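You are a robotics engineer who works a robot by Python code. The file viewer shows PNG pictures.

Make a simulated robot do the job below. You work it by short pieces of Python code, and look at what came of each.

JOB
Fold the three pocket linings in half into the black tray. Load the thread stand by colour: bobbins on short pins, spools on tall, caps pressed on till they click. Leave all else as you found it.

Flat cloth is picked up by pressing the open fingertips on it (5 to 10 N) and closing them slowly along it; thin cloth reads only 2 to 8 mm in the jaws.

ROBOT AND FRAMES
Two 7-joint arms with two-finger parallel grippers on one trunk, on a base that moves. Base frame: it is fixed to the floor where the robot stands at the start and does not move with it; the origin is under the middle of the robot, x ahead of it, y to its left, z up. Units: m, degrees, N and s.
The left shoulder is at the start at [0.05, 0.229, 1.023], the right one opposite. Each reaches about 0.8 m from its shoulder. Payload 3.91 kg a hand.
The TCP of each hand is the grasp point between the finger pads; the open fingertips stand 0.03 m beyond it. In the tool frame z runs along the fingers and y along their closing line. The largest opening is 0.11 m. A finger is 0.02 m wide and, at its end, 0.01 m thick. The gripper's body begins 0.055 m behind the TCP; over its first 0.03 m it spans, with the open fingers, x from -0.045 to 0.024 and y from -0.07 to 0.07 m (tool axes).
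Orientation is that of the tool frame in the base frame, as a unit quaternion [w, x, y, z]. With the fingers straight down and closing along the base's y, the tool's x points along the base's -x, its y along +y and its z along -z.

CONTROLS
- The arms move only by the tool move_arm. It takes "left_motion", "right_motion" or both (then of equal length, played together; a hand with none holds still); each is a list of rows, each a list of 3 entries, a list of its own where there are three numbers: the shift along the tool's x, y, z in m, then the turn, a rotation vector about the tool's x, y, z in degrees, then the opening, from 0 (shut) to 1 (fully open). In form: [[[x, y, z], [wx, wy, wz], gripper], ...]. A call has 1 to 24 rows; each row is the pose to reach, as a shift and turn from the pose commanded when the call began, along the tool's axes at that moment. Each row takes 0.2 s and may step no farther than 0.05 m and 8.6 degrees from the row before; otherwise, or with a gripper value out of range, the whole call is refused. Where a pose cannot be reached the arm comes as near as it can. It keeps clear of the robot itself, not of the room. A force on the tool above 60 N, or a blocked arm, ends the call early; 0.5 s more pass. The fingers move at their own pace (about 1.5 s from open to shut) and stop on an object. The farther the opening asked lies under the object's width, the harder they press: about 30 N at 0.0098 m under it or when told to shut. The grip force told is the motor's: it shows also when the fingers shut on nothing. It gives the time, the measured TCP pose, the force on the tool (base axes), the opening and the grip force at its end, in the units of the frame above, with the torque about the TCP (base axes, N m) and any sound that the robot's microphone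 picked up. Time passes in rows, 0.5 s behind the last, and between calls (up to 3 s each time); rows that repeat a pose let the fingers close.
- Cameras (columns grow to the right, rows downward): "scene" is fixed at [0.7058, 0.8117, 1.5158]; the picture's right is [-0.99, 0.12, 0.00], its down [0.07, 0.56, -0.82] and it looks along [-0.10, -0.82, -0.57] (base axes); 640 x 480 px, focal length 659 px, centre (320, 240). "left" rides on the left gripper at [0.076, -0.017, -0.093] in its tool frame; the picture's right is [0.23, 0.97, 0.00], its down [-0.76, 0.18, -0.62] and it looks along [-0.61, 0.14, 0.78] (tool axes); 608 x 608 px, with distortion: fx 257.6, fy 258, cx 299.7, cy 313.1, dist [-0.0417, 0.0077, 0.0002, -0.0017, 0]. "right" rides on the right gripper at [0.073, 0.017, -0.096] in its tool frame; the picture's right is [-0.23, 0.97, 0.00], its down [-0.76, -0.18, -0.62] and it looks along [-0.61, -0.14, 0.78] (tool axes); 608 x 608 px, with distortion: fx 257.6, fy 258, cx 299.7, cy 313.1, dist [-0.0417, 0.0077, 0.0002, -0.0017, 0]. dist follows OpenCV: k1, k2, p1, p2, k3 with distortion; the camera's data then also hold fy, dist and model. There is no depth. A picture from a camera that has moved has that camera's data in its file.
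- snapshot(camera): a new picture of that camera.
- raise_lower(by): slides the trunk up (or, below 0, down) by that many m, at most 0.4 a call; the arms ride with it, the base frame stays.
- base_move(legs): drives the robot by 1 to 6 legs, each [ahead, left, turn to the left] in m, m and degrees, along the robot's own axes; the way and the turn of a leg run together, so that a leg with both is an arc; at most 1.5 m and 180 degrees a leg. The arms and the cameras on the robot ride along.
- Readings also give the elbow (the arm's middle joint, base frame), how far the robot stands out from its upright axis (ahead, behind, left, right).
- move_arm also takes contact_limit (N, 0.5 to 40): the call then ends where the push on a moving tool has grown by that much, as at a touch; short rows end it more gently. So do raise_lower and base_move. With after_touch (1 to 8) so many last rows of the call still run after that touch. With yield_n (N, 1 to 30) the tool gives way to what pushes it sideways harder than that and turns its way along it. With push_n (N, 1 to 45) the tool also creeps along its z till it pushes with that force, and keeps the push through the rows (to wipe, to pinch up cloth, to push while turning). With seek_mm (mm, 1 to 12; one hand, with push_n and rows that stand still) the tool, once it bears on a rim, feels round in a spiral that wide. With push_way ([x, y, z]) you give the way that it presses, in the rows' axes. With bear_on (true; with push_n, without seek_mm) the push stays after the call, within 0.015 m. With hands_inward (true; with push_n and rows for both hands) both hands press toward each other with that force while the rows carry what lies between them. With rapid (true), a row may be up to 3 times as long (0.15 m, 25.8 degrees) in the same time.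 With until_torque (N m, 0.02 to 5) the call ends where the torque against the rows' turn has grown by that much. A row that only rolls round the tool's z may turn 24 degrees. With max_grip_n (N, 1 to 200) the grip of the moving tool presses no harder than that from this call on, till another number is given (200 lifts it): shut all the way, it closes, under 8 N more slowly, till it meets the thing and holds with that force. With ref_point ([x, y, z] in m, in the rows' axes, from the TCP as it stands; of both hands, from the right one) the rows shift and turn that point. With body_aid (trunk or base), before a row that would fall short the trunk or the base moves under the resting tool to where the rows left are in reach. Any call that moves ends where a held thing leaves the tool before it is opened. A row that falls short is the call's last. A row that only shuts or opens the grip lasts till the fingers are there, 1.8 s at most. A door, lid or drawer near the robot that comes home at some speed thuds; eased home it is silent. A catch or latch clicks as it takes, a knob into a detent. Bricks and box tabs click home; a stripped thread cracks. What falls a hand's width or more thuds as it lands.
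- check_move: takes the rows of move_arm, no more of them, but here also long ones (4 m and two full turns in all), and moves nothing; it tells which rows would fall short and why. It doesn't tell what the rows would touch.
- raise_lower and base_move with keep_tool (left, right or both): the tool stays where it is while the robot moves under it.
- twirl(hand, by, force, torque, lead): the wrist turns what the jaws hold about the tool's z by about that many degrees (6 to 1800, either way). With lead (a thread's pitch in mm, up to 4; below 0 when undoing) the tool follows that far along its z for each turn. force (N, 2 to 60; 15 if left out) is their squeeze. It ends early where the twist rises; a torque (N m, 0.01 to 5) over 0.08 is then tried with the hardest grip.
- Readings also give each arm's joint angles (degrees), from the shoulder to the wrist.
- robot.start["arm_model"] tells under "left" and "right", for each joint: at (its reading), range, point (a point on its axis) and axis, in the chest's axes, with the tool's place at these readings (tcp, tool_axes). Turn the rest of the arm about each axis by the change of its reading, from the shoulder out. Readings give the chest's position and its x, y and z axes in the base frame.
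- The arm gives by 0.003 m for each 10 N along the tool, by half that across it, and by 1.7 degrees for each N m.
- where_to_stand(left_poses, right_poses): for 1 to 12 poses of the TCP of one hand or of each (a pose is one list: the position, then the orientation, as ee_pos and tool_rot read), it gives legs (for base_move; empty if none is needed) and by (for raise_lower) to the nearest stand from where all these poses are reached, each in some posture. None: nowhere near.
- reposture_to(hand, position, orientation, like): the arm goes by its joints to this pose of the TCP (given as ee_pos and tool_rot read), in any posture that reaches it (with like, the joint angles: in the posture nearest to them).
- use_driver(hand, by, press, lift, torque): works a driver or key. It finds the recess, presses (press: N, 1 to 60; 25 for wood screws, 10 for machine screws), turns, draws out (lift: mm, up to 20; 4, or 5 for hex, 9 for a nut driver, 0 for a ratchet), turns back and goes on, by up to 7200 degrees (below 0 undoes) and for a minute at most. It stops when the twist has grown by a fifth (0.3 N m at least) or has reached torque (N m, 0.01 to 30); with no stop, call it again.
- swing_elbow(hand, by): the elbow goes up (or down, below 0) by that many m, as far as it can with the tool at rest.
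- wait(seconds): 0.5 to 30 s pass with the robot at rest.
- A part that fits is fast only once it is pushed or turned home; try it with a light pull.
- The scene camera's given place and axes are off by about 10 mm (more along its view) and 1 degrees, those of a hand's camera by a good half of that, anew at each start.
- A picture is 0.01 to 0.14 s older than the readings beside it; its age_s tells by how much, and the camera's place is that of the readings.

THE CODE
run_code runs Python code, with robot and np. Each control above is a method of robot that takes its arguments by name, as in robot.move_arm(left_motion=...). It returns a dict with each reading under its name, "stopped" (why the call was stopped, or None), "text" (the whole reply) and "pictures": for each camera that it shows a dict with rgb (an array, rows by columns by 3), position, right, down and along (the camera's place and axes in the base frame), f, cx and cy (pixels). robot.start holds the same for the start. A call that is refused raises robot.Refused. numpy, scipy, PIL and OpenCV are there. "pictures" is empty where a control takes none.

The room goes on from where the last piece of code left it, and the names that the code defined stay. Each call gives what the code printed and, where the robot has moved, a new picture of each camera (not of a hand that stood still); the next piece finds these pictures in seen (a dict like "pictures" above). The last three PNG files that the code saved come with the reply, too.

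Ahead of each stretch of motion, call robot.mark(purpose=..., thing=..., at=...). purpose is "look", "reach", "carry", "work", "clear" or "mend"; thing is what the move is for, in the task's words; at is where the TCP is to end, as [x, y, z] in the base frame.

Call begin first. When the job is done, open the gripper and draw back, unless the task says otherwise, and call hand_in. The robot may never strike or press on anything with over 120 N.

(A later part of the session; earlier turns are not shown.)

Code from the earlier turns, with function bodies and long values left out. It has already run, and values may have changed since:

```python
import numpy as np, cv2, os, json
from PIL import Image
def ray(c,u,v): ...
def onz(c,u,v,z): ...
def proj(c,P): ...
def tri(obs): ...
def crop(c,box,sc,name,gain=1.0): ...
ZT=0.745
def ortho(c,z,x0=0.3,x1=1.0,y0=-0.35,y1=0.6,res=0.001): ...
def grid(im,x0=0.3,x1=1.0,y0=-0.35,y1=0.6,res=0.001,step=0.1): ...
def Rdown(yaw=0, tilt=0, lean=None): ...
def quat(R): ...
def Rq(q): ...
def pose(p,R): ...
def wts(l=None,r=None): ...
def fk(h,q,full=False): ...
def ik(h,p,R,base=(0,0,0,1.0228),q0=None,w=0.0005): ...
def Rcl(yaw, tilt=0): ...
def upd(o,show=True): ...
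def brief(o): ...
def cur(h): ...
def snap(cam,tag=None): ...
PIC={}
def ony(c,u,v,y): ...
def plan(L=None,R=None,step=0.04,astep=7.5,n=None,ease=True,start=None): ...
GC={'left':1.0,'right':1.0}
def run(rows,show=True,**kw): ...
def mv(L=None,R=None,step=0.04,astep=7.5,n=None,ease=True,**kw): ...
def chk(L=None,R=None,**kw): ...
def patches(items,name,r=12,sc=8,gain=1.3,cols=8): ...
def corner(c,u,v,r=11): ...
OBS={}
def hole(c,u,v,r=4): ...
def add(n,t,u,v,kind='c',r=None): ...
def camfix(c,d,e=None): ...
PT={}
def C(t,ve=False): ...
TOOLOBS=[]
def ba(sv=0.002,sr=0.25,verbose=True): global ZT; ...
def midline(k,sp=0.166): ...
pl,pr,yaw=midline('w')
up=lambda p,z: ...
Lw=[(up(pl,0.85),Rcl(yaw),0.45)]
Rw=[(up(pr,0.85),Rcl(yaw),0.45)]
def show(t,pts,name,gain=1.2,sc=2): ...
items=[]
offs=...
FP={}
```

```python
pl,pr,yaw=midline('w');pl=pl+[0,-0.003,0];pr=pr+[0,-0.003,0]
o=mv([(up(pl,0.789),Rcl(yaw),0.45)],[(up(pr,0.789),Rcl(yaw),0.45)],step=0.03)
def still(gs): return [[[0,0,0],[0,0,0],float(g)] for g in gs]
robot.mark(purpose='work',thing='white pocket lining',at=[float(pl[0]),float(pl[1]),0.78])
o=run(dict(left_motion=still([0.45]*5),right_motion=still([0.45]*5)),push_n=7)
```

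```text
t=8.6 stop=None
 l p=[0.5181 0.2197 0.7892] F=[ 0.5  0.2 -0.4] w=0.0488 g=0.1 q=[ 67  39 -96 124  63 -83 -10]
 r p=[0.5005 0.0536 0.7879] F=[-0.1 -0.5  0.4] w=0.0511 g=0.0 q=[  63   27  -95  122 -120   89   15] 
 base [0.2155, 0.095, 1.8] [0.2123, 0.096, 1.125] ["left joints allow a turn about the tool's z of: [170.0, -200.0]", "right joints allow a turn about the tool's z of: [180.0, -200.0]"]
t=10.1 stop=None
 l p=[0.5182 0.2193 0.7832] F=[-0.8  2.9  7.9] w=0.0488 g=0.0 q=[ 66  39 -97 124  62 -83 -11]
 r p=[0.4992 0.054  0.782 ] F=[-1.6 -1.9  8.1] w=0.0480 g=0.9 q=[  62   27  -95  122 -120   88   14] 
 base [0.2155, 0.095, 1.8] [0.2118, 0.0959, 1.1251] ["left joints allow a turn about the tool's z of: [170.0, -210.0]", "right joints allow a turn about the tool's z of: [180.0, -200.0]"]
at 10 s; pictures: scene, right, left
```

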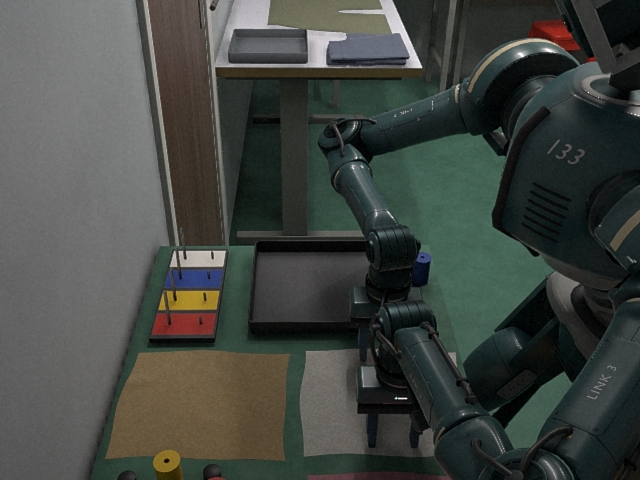

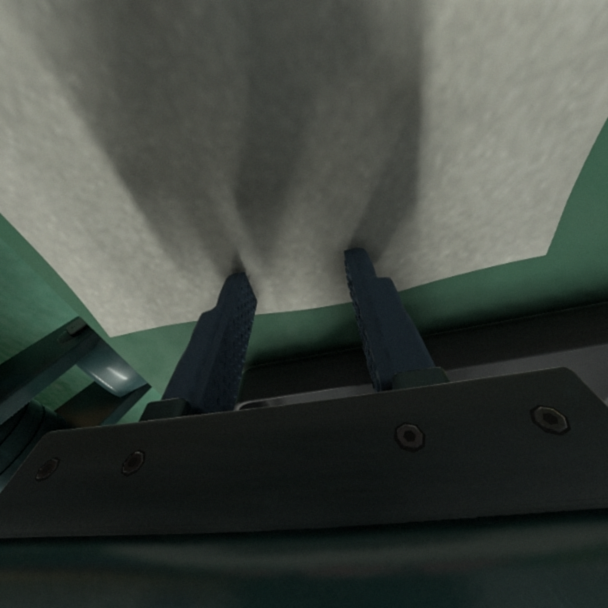

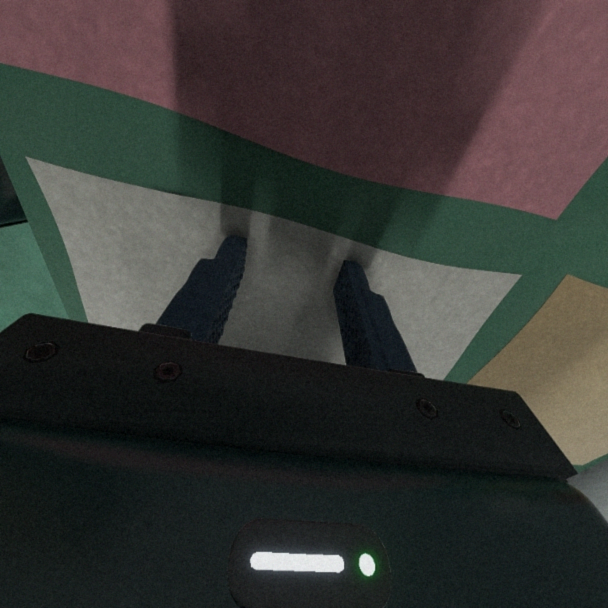

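```python
for k in('left','right'): snap(k,k[0].upper()+'4')
items=[]
for n,u,v in[('p_fr',558,219),('w_nl',25,156),('w_fl',521,274),('t_nl',567,274)]: add(n,'L4',u,v,r=9)
for n,u,v in[('w_nr',110,337),('w_fr',547,255)]: add(n,'R4',u,v,r=9)
okc=True
for t,a,b in(('L4','w_nl','w_fl'),('R4','w_nr','w_fr')):
    c=C(t);A=onz(c,*OBS[a][t],0.752);B=onz(c,*OBS[b][t],0.752);d=c['R'].T@((A+B)/2-c['tcp']);print(t,A,B,np.linalg.norm(A-B),'mid in tool',d);okc&=abs(d[1])<0.005
if okc:
    gs=[0.41,0.37,0.33,0.29,0.25,0.21,0.17,0.13,0,0,0]
    o=run(dict(left_motion=still(gs),right_motion=still(gs)),push_n=7)
```

```text
L4 [0.4006 0.2559 0.752 ] [0.6443 0.2288 0.752 ] 0.24520475024428748 mid in tool [0.0234 0.0018 0.0312]
R4 [0.3771 0.0513 0.752 ] [0.619  0.0247 0.752 ] 0.24335896648103433 mid in tool [-0.016   0.0006  0.03  ]
t=19.1 stop=None
 l p=[0.5162 0.2189 0.7835] F=[-4.1  0.8  7.2] w=0.0039 g=4.5 q=[ 66  39 -97 124  62 -83 -10]
 r p=[0.499  0.0543 0.782 ] F=[-1.7 -1.5  7.4] w=0.0020 g=29.6 q=[  62   27  -95  122 -121   88   14] 
 base [0.2155, 0.095, 1.8] [0.2117, 0.0958, 1.125] ["left joints allow a turn about the tool's z of: [170.0, -210.0]", "right joints allow a turn about the tool's z of: [180.0, -200.0]"]
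at 19 s; pictures: scene, right, left
```

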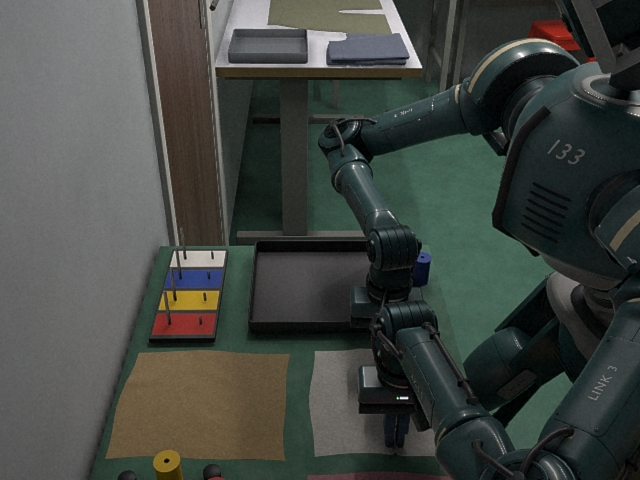

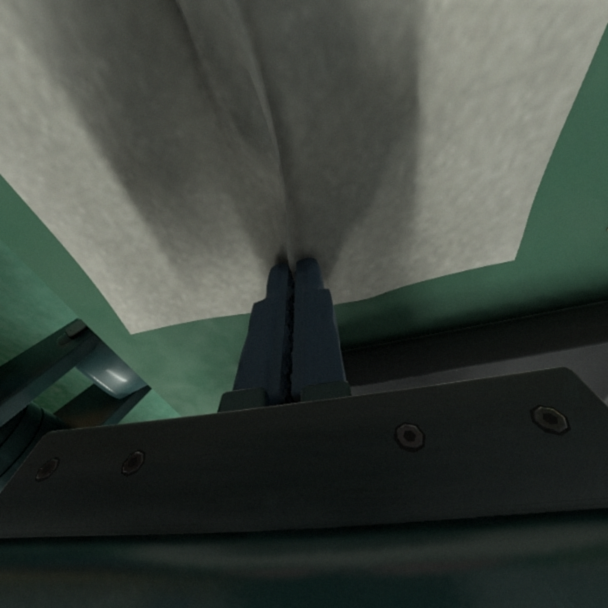

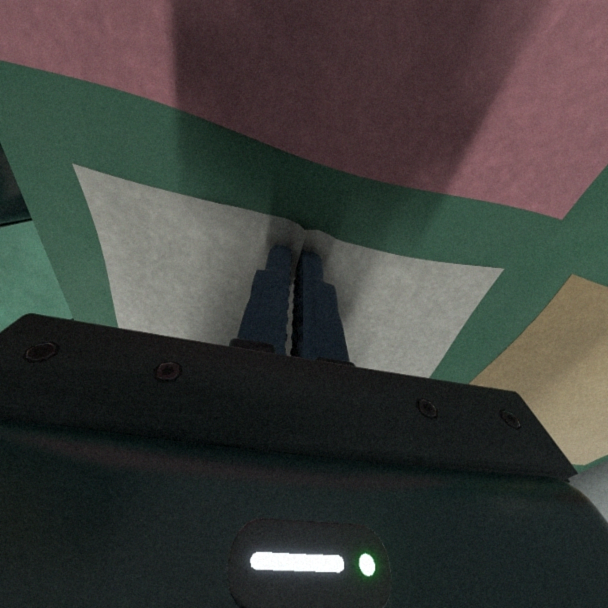

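```python
for k in('left','right'): snap(k,k[0].upper()+'5')
for t,a,b in(('L5',(72,163),(504,268)),('R5',(131,334),(515,260))):
    c=C(t);A=onz(c,*corner(c,*a,9),0.752);B=onz(c,*corner(c,*b,9),0.752);print(t,c['R'].T@(A-c['tcp']),c['R'].T@(B-c['tcp']))
crop(PIC['L5'],(220,190,380,350),6,'a.png',2)
crop(PIC['R5'],(200,0,400,360),3,'b.png',2)
# tray rim
for z in (0.78,):
    im=ortho(C('R2'),z,0.38,0.78,-0.32,0.04,0.0005);im2=ortho(C('S0'),z,0.38,0.78,-0.32,0.04,0.0005)
    Image.fromarray(np.hstack([grid(np.clip(i*1.8,0,255).astype(np.uint8),0.38,0.78,-0.32,0.04,0.0005,0.05) for i in(im,im2)])).save('c.png')
```

```text
L5 [ 0.0251 -0.1027  0.0318] [0.024  0.111  0.0309]
R5 [-0.0157 -0.1057  0.0293] [-0.0168  0.1079  0.0305]
at 19 s; pictures: a.png, b.png, c.png
```

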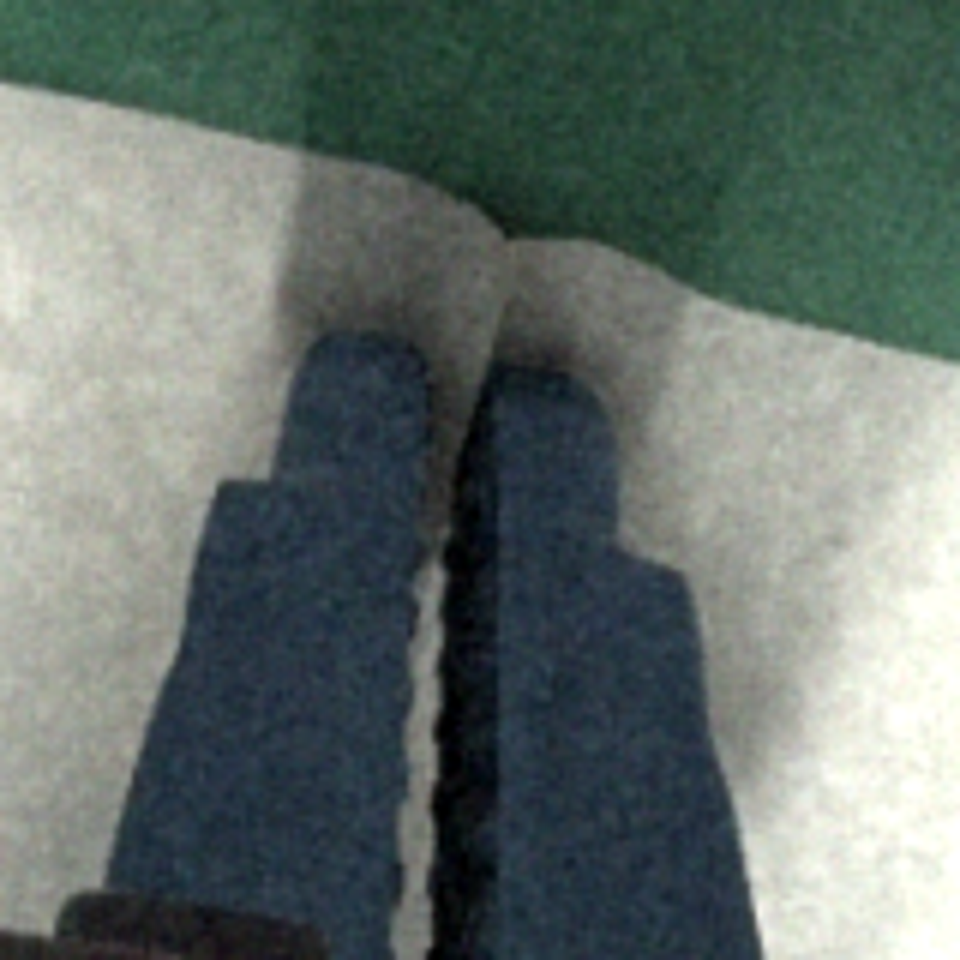

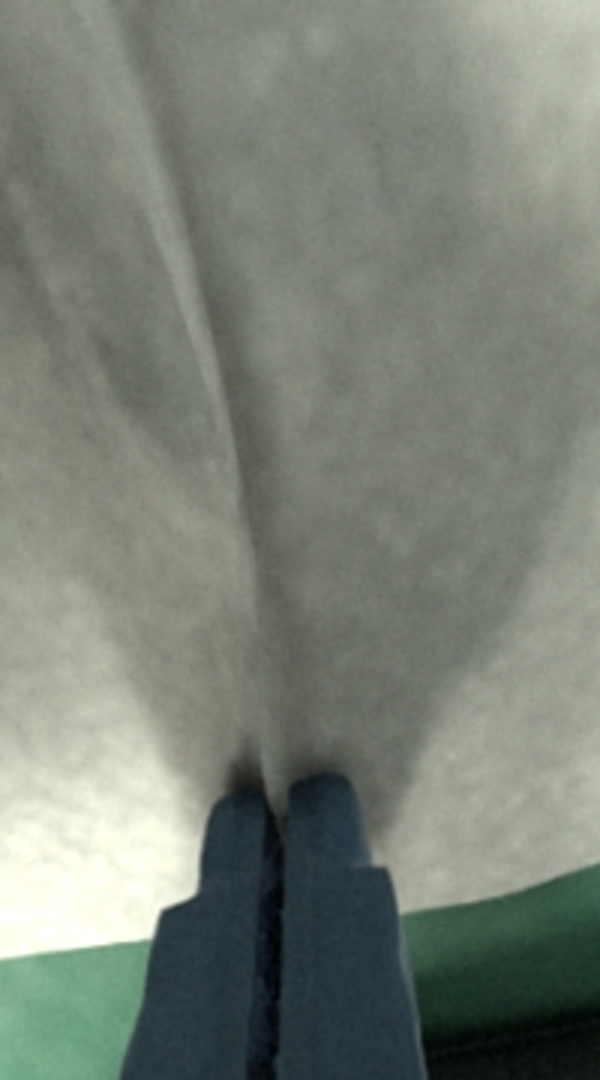

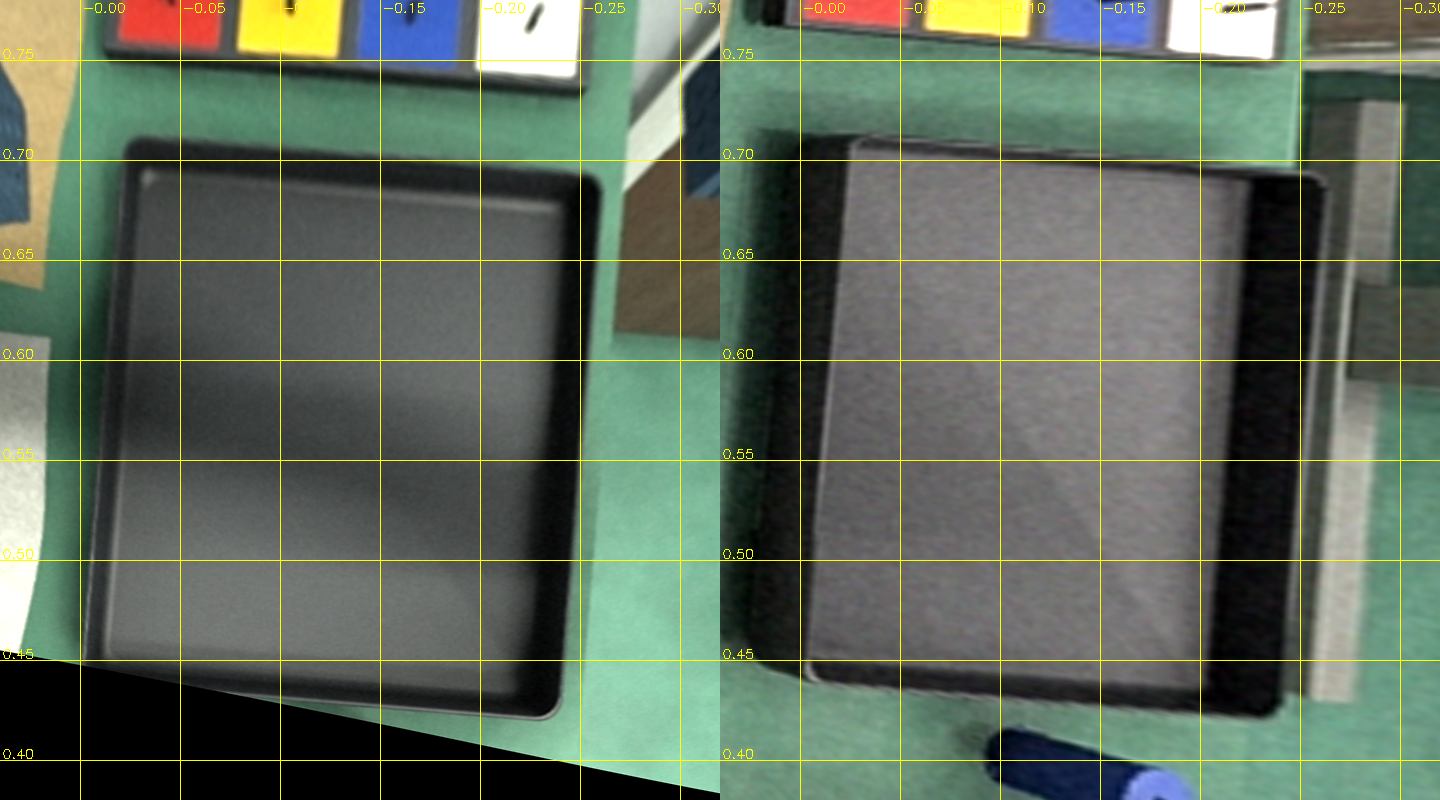

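```python
TC=np.array([0.566,-0.1315,0]);TY=-4.8
tu=np.array([np.cos(np.radians(TY)),np.sin(np.radians(TY)),0]);tv=np.array([-tu[1],tu[0],0])
def tray(a,b,z): return TC+tu*a+tv*b+[0,0,z]
a,_=cur('left');b,_=cur('right')
robot.mark(purpose='work',thing='white pocket lining',at=[float(a[0]),float(a[1]),0.94])
o=mv([(up(a,0.94),Rcl(yaw),0)],[(up(b,0.94),Rcl(yaw),0)],step=0.022)
```

```text
t=21.5 stop=None
 l p=[0.5184 0.2195 0.937 ] F=[ 0.   0.4 -0.3] w=0.0020 g=29.6 q=[ 82  39 -81 132  88 -98  -6]
 r p=[0.5005 0.0543 0.9384] F=[-0.5 -0.7 -0.1] w=0.0020 g=30.1 q=[ 81  25 -81 130 -93 100  22] 
 base [0.2155, 0.095, 1.8] [0.2124, 0.0961, 1.1239] ["left joints allow a turn about the tool's z of: [160.0, -180.0]", "right joints allow a turn about the tool's z of: [150.0, -190.0]"]
at 22 s; pictures: scene, right, left
```

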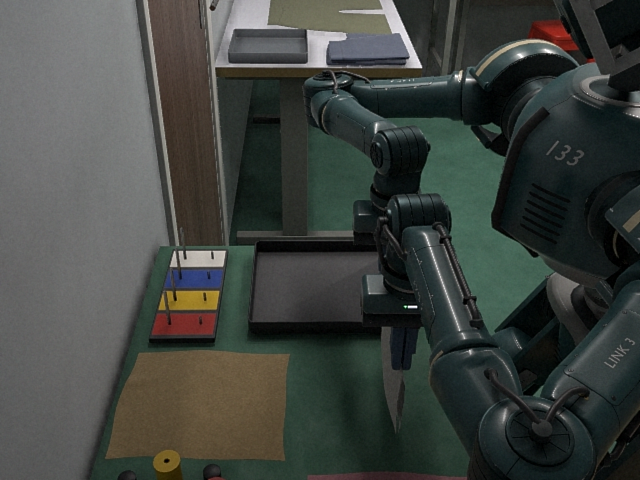

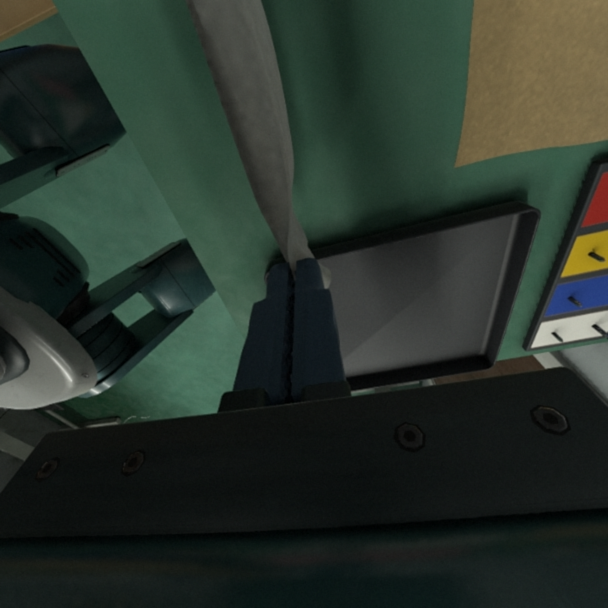

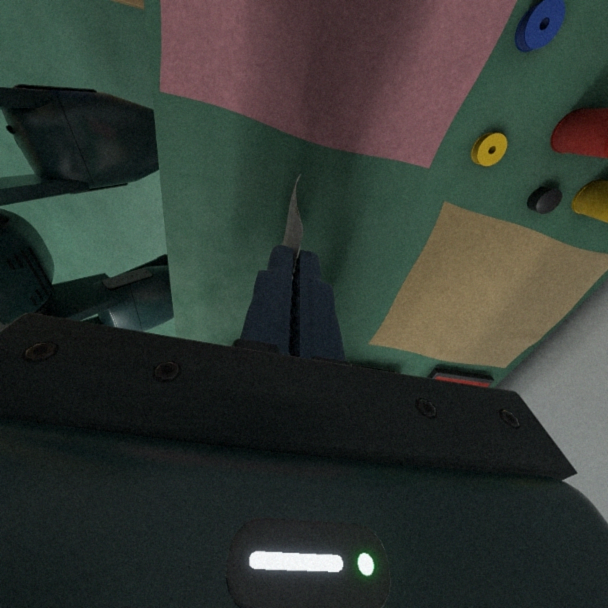

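```python
for k in('left','right','scene'): snap(k,k[0].upper()+'6')
print(tri([(C('S6'),398,433),(C('L6'),299.5,174)]),cur('left')[0])
crop(PIC['S6'],(350,290,450,450),6,'a.png',1.6)
crop(PIC['L6'],(250,150,350,280),6,'b.png',2)
def lay(a_edge,zs,bl,br,ell=0.110,tilt=25):
    # fingertip path (a,h,tilt): free edges touch down at a_edge and trail away from the robot
    pts=[(a_edge+0.025,0.155-(zs-0.754),0),(a_edge+0.012,ell+0.008,0),(a_edge-0.012,ell-0.012,3),(a_edge-0.045,ell-0.040,10),(a_edge-0.085,0.035,19),(a_edge-ell+0.002,0.008,tilt)]
    L=[];R=[]
    for a,h,t in pts:
        Rm=Rcl(TY,t)
        L.append((tray(a,bl,zs+h)-0.03*Rm[:,2],Rm,0));R.append((tray(a,br,zs+h)-0.03*Rm[:,2],Rm,0))
    return L,R
sp=np.linalg.norm(cur('left')[0]-cur('right')[0]);print(sp)
Lw,Rw=lay(0.075,0.754,sp/2-0.003,-sp/2-0.003)
for w in Lw: print(w[0])
chk(Lw,Rw)
```

```text
(array([0.5177, 0.2459, 0.8049]), [0.0005625850079857167, 0.0005625850079857803]) [0.5184 0.2195 0.937 ]
0.16617283171445327
[ 0.6724 -0.0601  0.939 ]
[ 0.6594 -0.059   0.902 ]
[ 0.6339 -0.0568  0.882 ]
[ 0.5974 -0.0538  0.8535]
[ 0.553  -0.05    0.8174]
[ 0.5272 -0.0479  0.7892]
22 rows: every row is in reach
at 23 s; pictures: scene, a.png, b.png
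```

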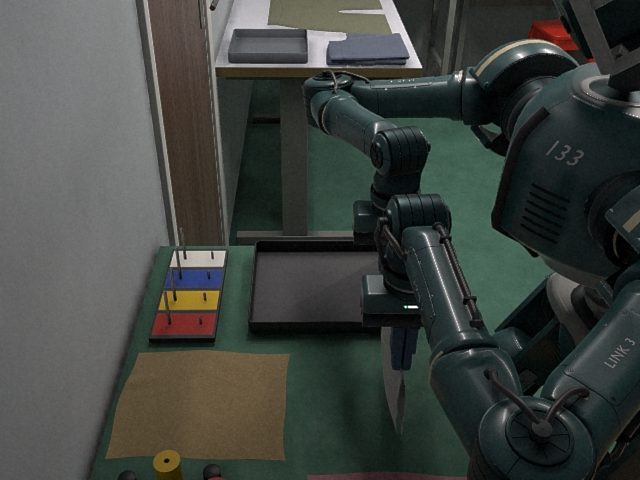

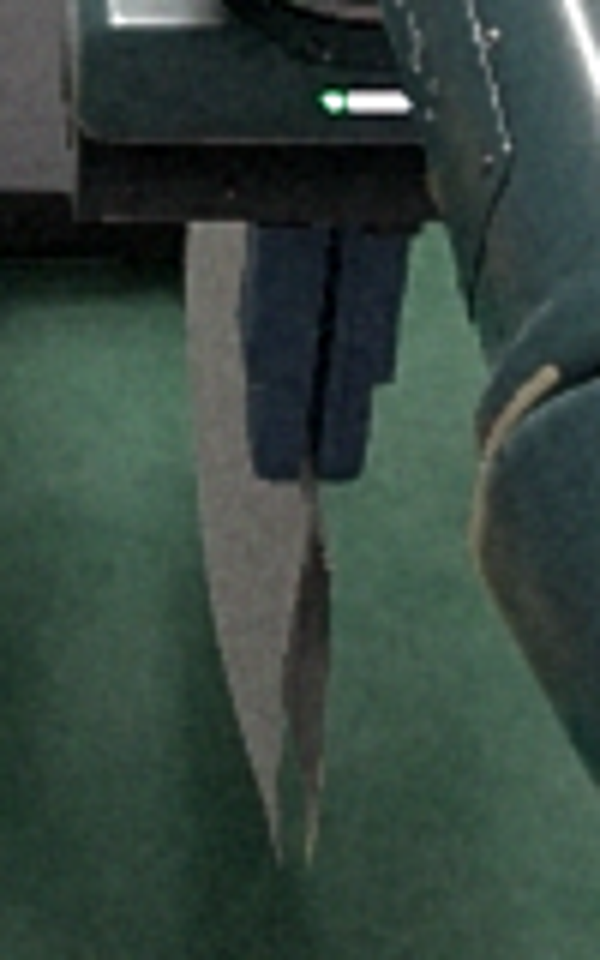

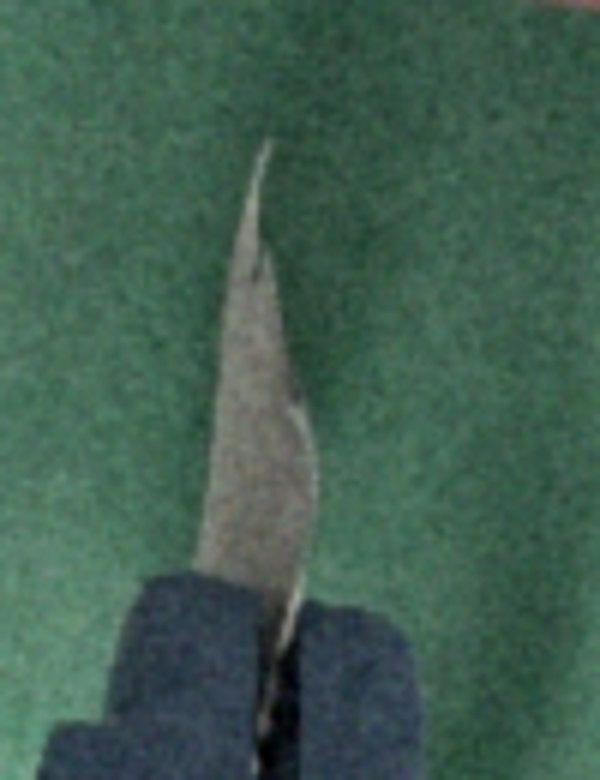

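```python
Lw,Rw=lay(0.075,0.754,sp/2-0.003,-sp/2-0.003,ell=0.105)
robot.mark(purpose='carry',thing='white pocket lining',at=[float(x) for x in Lw[-1][0]])
o=mv(Lw[:1],Rw[:1],step=0.035)
snap('scene','S7a');snap('right','R7a');snap('left','L7a')
o=mv(Lw[1:],Rw[1:],step=0.016,astep=4,contact_limit=None) if False else mv(Lw[1:],Rw[1:],step=0.016,astep=4)
Image.fromarray(np.hstack([PIC['L7a']['rgb'],PIC['R7a']['rgb']])).save('a.png')
```

```text
t=25.4 stop=None
 l p=[ 0.6722 -0.0608  0.9392] F=[ 0.2 -1.8 -0.5] w=0.0020 g=30.1 q=[ 87 -20 -83  50  83 -94 -27]
 r p=[ 0.6593 -0.2254  0.939 ] F=[-0.1  2.   0.1] w=0.0020 g=29.8 q=[ 79  67 -76 106 -93  95 -45] 
 base [0.2155, 0.095, 1.8] [0.2123, 0.0962, 1.1244] ["left joints allow a turn about the tool's z of: [140.0, -200.0]", "right joints allow a turn about the tool's z of: [210.0, -120.0]"]
t=29.8 stop=None
 l p=[ 0.5318 -0.0484  0.7889] F=[ 0.2 -2.1 -0.2] w=0.0020 g=30.1 q=[  75  -16 -110   93   50  -84   21]
 r p=[ 0.5175 -0.2134  0.7893] F=[-0.1  1.5 -0.2] w=0.0020 g=30.1 q=[  49   88  -94  140 -156   58   -8] 
 base [0.2155, 0.095, 1.8] [0.2124, 0.0961, 1.1236] ["left joints allow a turn about the tool's z of: [200.0, -190.0]", "right joints allow a turn about the tool's z of: [180.0, -160.0]"]
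at 30 s; pictures: scene, right, left, a.png
```

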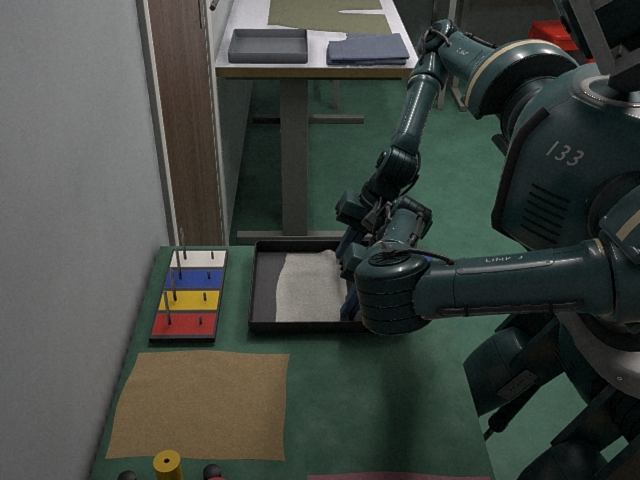

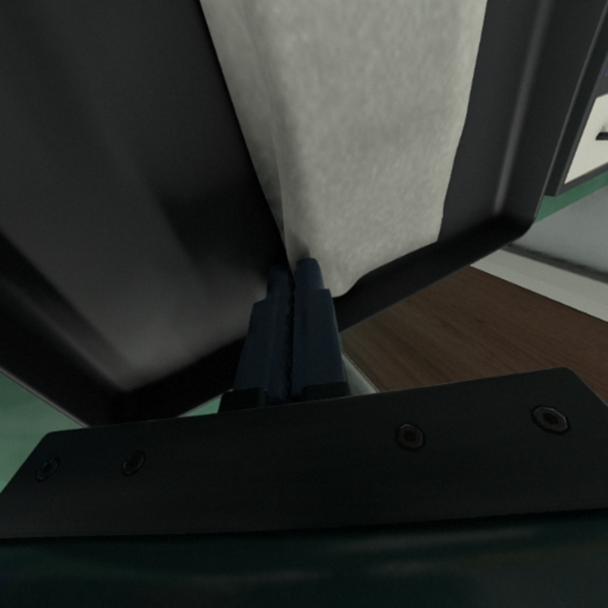

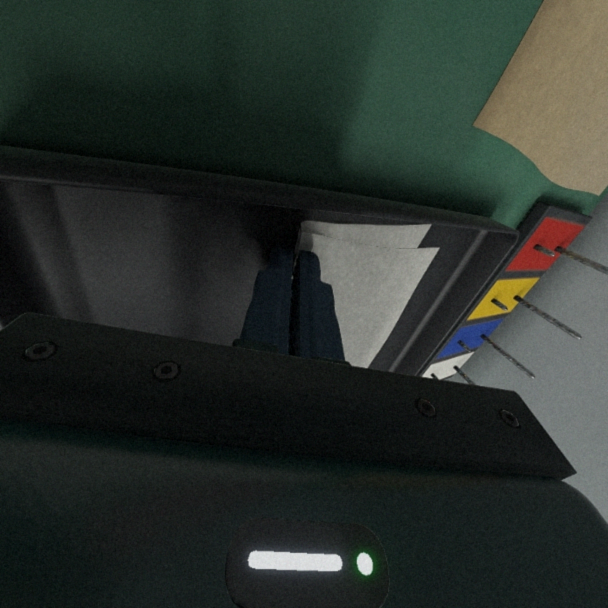

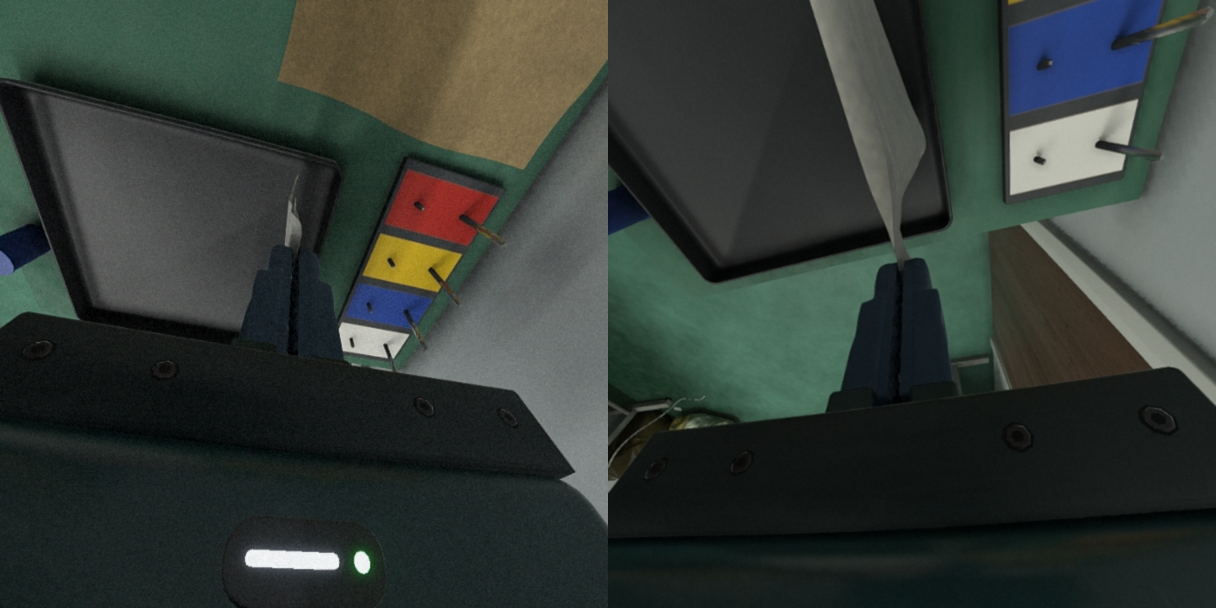

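```python
for k in('left','right','scene'): snap(k,k[0].upper()+'7')
crop(PIC['L7'],(260,190,460,380),6,'a.png',2.2)
crop(PIC['R7'],(190,0,540,340),3.5,'b.png',1.8)
crop(PIC['S7'],(240,230,380,340),8,'c.png',1.6)
c=C('L7')
for uv in [(432,224),(440,247)]:
    p=onz(c,*uv,0.756)-TC;print(p@tu,p@tv)
c=C('R7');p=onz(c,438,241,0.756)-TC;print(p@tu,p@tv)
```

```text
0.07078774894491799 0.10666850179567805
0.0935952143076505 0.09071763668449871
0.07663158987709963 -0.11083721950079353
at 30 s; pictures: a.png, b.png, c.png
```

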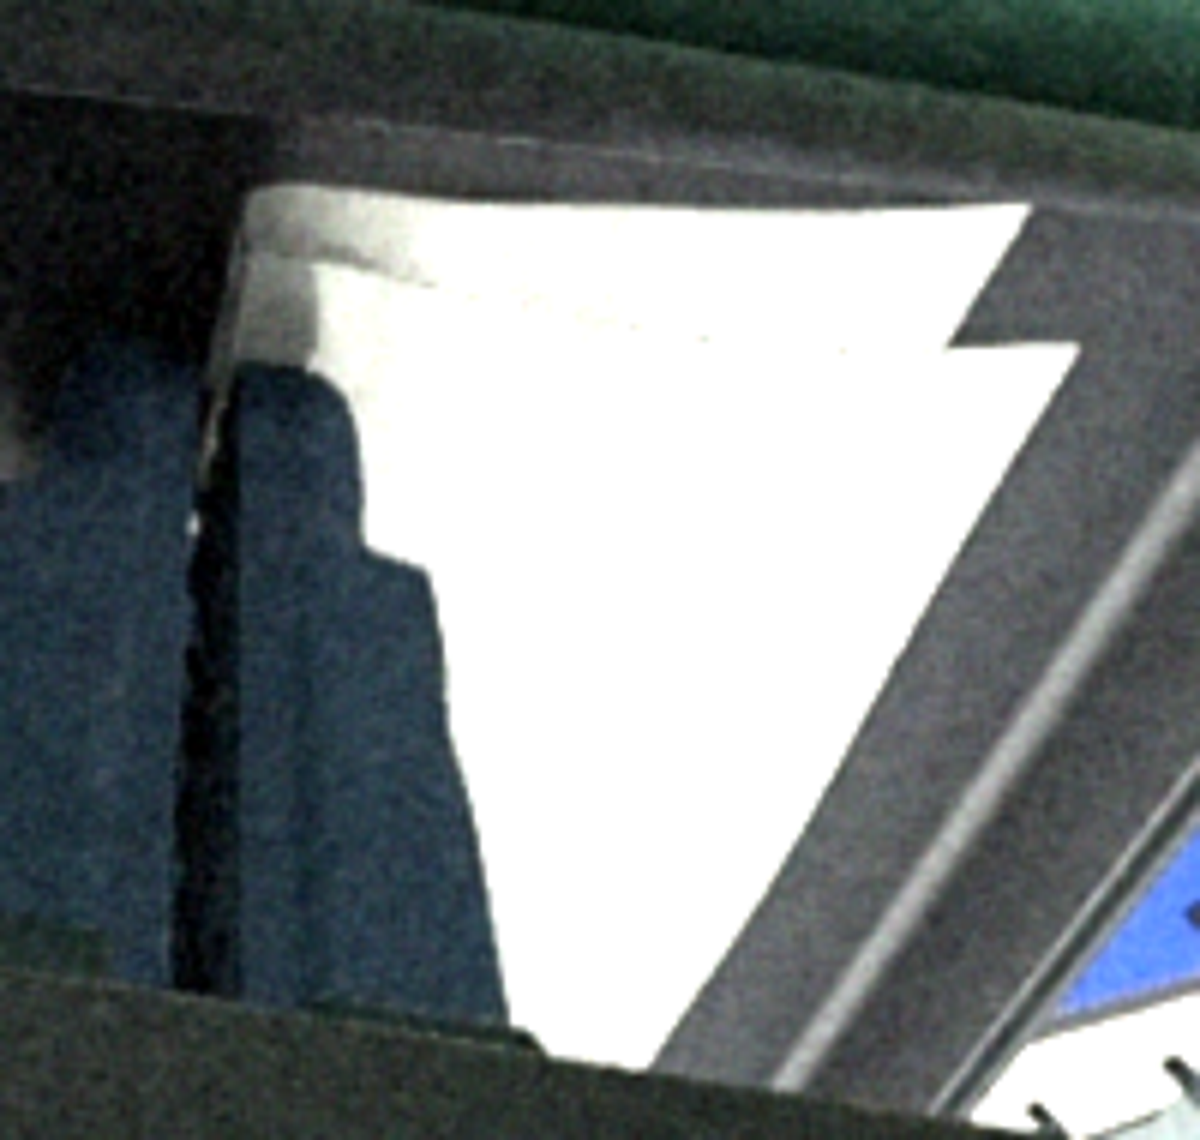

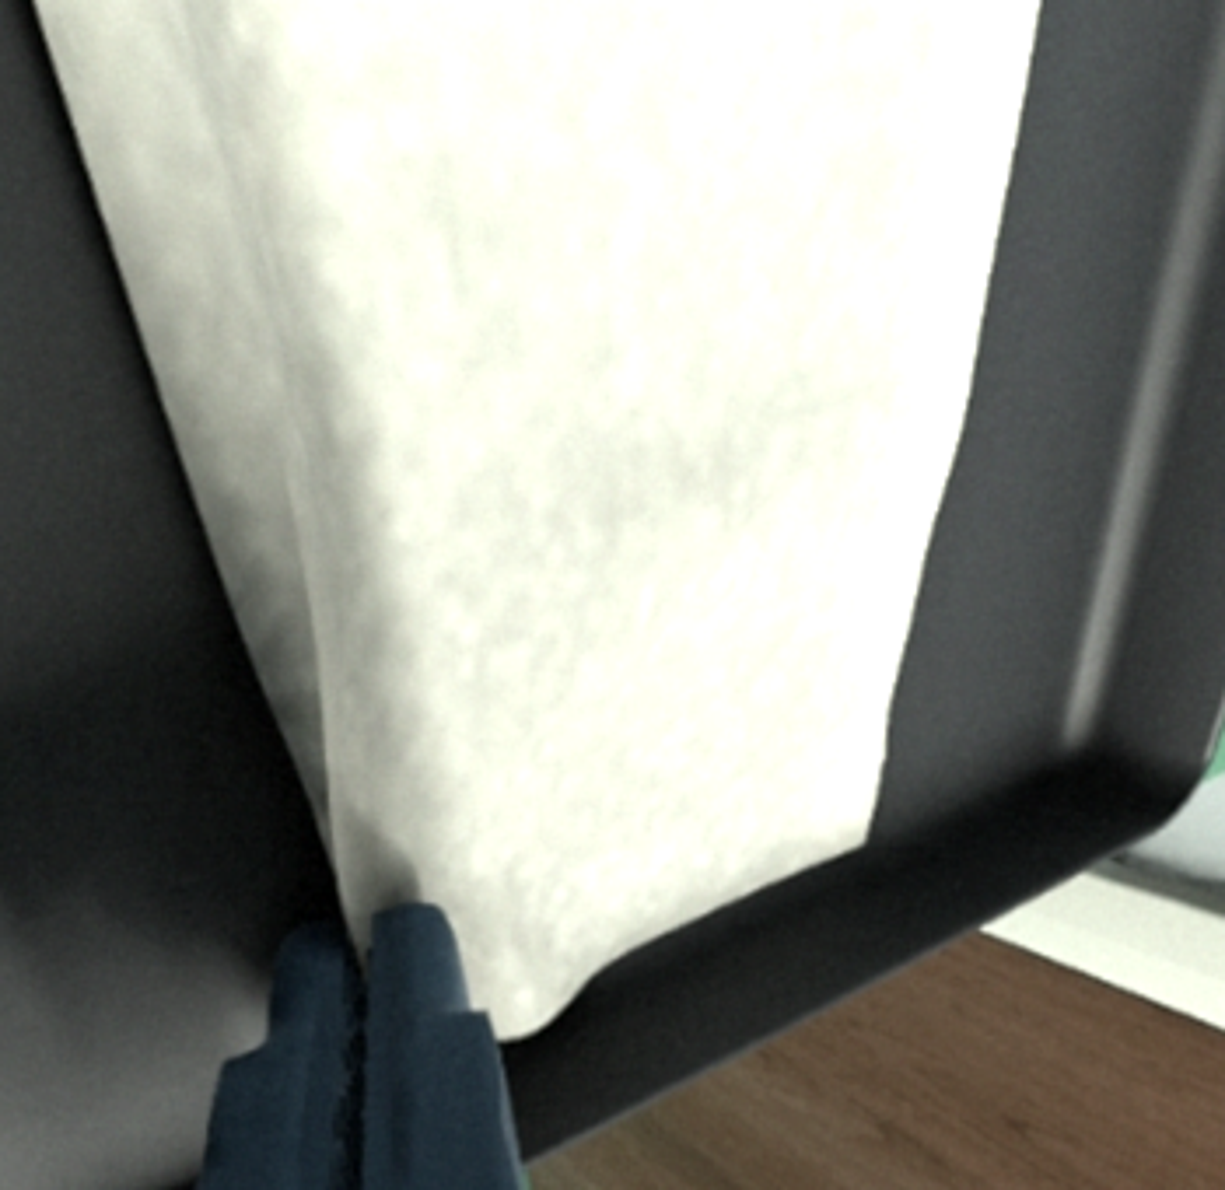

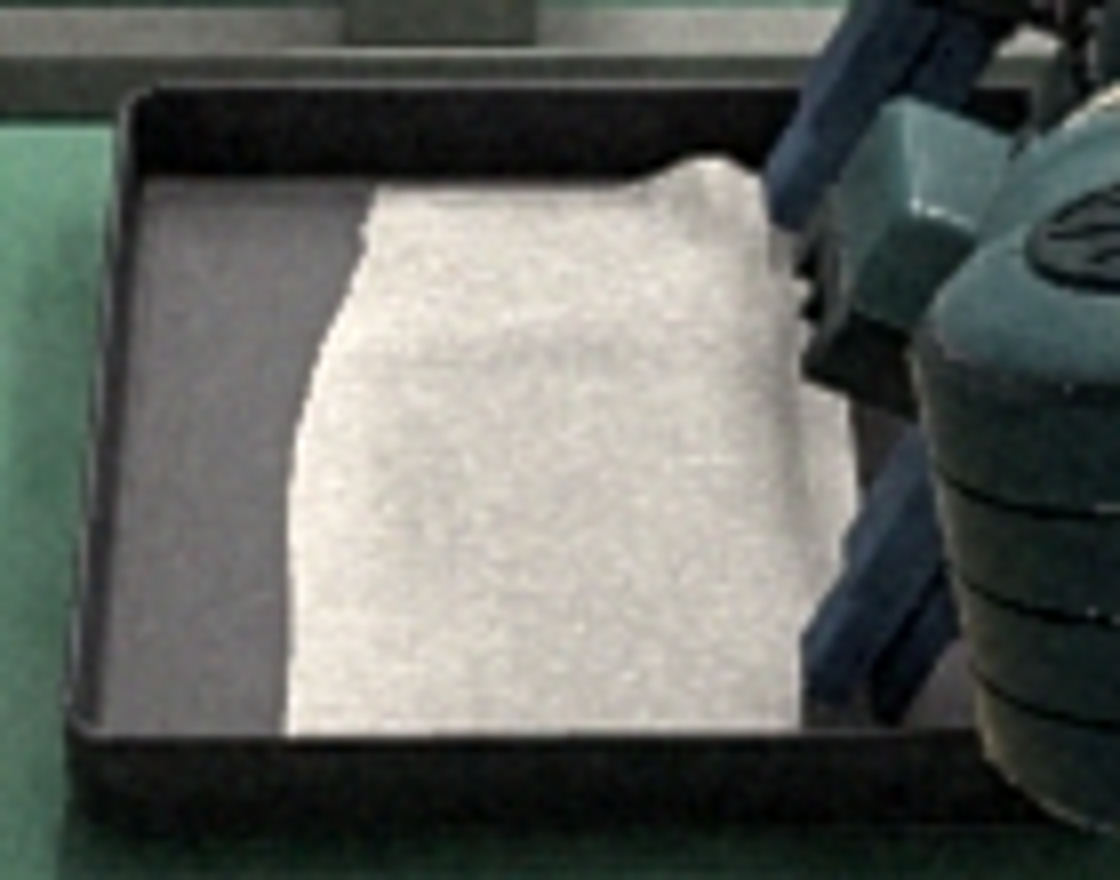

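```python
def tipp(a,b,z,t): 
    Rm=Rcl(TY,t);return (tray(a,b,z)-0.03*Rm[:,2],Rm,0)
Lw=[tipp(-0.060,sp/2+0.001,0.763,20)];Rw=[tipp(-0.060,-sp/2+0.001,0.763,20)]
chk(Lw,Rw,step=0.012,astep=3)
robot.mark(purpose='work',thing='white pocket lining',at=[float(x) for x in Lw[-1][0]])
o=mv(Lw,Rw,step=0.012,astep=3)
for k in('left','right','scene'): snap(k,k[0].upper()+'8')
crop(PIC['L8'],(260,190,460,380),5,'a.png',1.2)
crop(PIC['S8'],(240,230,380,340),7,'c.png',1.4)
```

```text
4 rows: every row is in reach
t=30.9 stop=None
 l p=[ 0.5033 -0.0417  0.791 ] F=[ 0.  -2.  -0.8] w=0.0020 g=30.1 q=[  74  -15 -108   97   53  -86   22]
 r p=[ 0.4894 -0.2073  0.7907] F=[ 0.   1.8 -0.2] w=0.0020 g=29.2 q=[  48   89  -94  144 -152   61   -9] 
 base [0.2155, 0.095, 1.8] [0.2124, 0.0962, 1.1236] ["left joints allow a turn about the tool's z of: [200.0, -180.0]", "right joints allow a turn about the tool's z of: [180.0, -160.0]"]
at 31 s; pictures: scene, right, left, a.png, c.png
```

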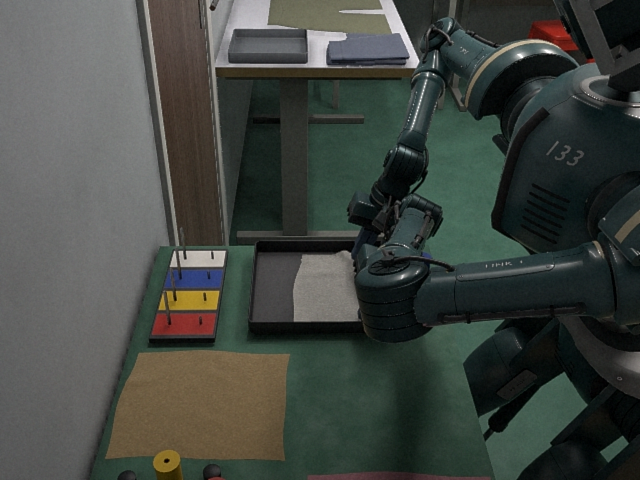

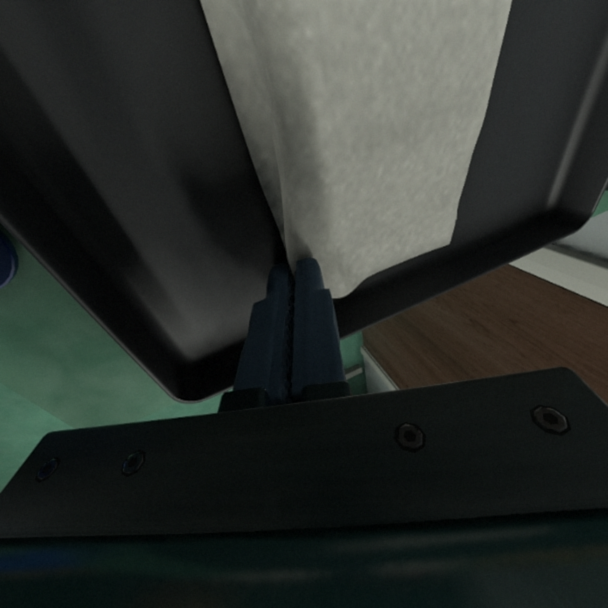

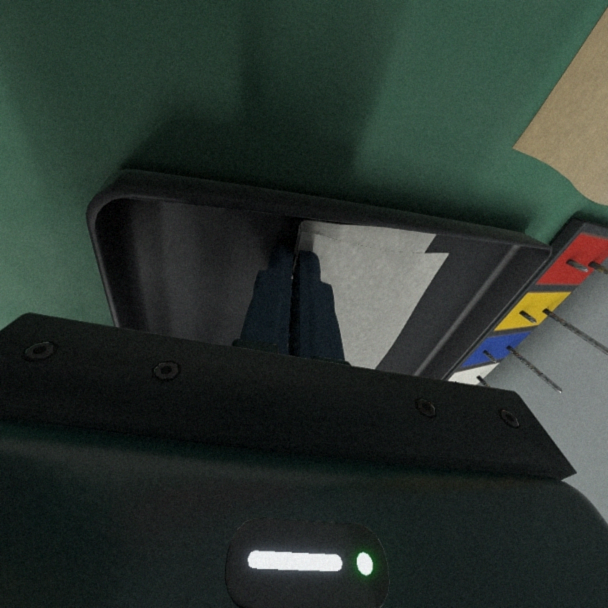

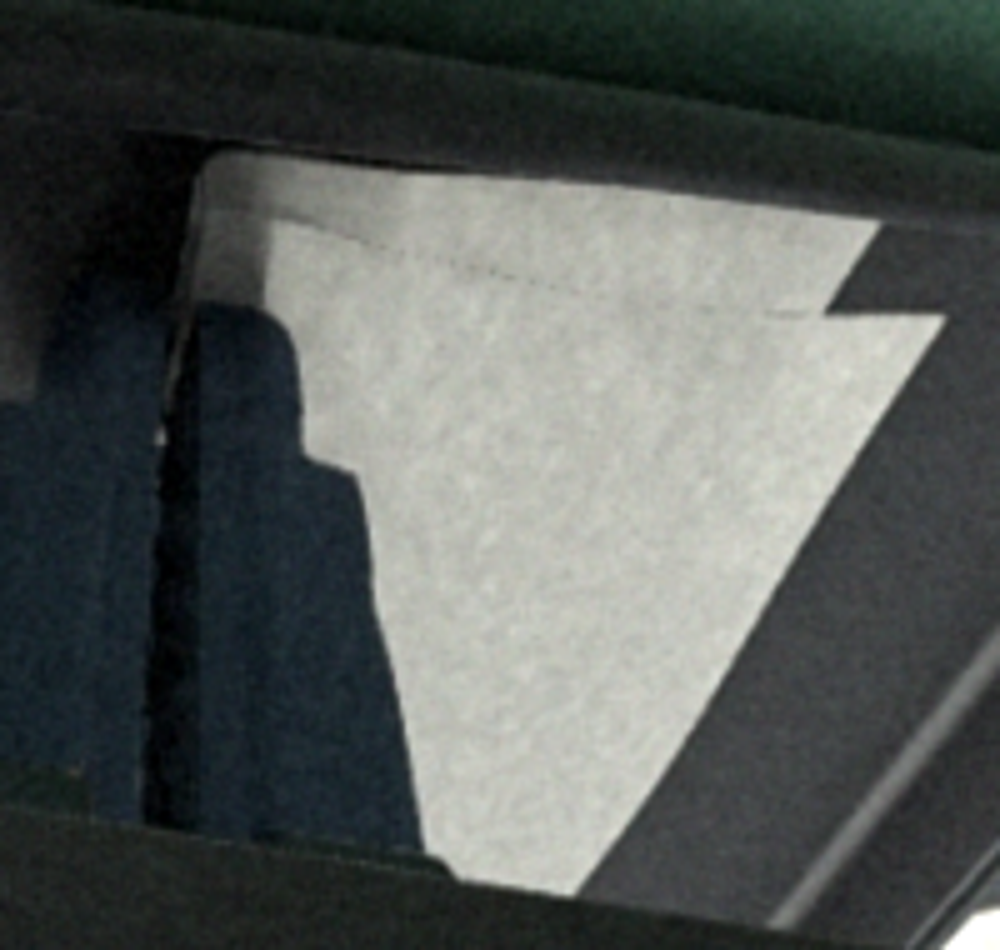

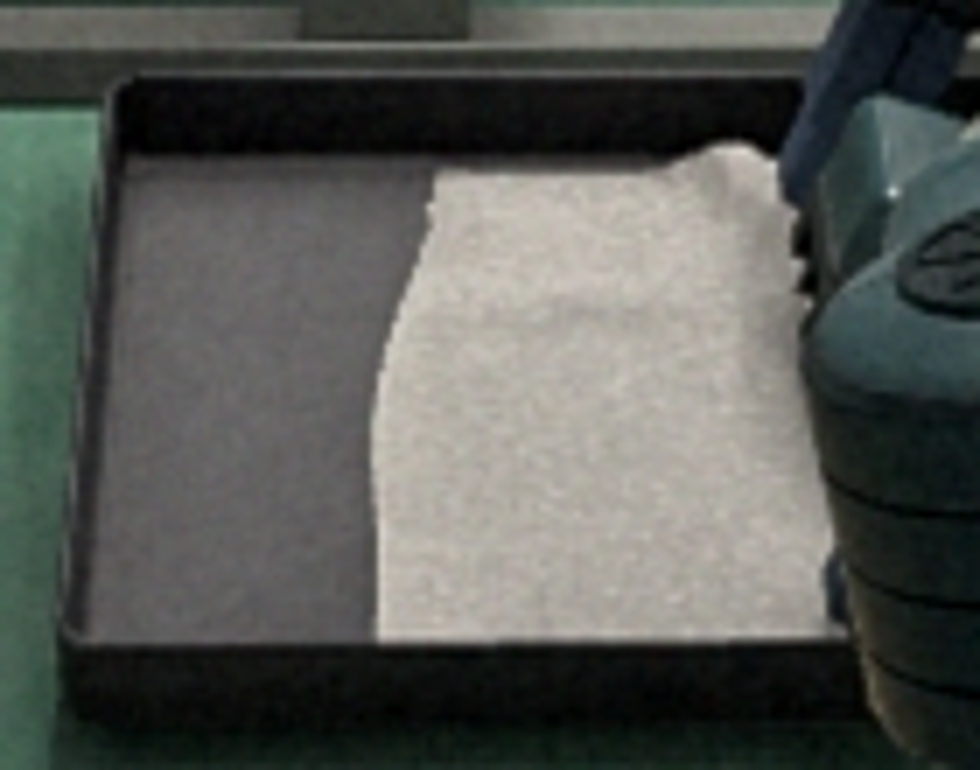

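```python
a,Ra=cur('left');b,Rb=cur('right')
robot.mark(purpose='clear',thing='white pocket lining',at=[0.53,0.02,0.90])
r0=dict(left_motion=still([0.22]),right_motion=still([0.22]))
GC.update(left=0.22,right=0.22)
pl,pr,yaw=midline('p');print(pl,pr,yaw)
Lw=[(a-0.035*Ra[:,2]+[0.005,0,0],Ra,0.25),(np.array([0.53,0.03,0.90]),Rcl(TY,3),0.45)]
Rw=[(b-0.035*Rb[:,2]+[0.005,0,0],Rb,0.25),(np.array([0.516,-0.136,0.90]),Rcl(TY,3),0.45)]
r1=plan(Lw,Rw,step=0.03)
rows={k:r0[k]+r1[k] for k in r0}
print(robot.check_move(**rows)['text'])
o=run(rows)
for k in('left','right','scene'): snap(k,k[0].upper()+'9')
def trayortho(t,z=0.758):
    return grid(np.clip(ortho(C(t),z,0.40,0.74,-0.30,0.02,0.0005)*1.2,0,255).astype(np.uint8),0.40,0.74,-0.30,0.02,0.0005,0.05)
Image.fromarray(np.hstack([trayortho(t) for t in('L9','R9','S9')])).save('a.png')
```

```text
[0.5378 0.4593 0.7511] [0.5204 0.2942 0.7511] -6.014794465332238
right hand would fall short: row 2, 3, 4, 5, 6, 7 (row 2: joint 4 at its end (1 is at the shoulder); short by 0.013 m and 0.0 degrees; another posture of the arm reaches the last pose; with body_aid the robot looks for a place from which the rows are in reach)
t=32.4 stop=None
 l p=[ 0.499  -0.0411  0.8081] F=[ 0.3  0.7 -0.6] w=0.0269 g=0.0 q=[  75  -15 -106   99   55  -88   22]
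 r p=[ 0.4891 -0.2084  0.794 ] F=[-0.2 -1.  -0.2] w=0.0269 g=0.0 q=[  48   89  -93  144 -151   61  -10] 
 base [0.2155, 0.095, 1.8] [0.2124, 0.0962, 1.1236] ['right hand out of reach, approached as far as the arm can: row 2 (row 2: joint 4 at its end (1 is at the shoulder); short by 0.013 m and 0.0 degrees)', "left joints allow a turn about the tool's z of: [200.0, -180.0]", "right joints allow a turn about the tool's z of: [180.0, -160.0]"]
at 32 s; pictures: scene, right, left, a.png
```

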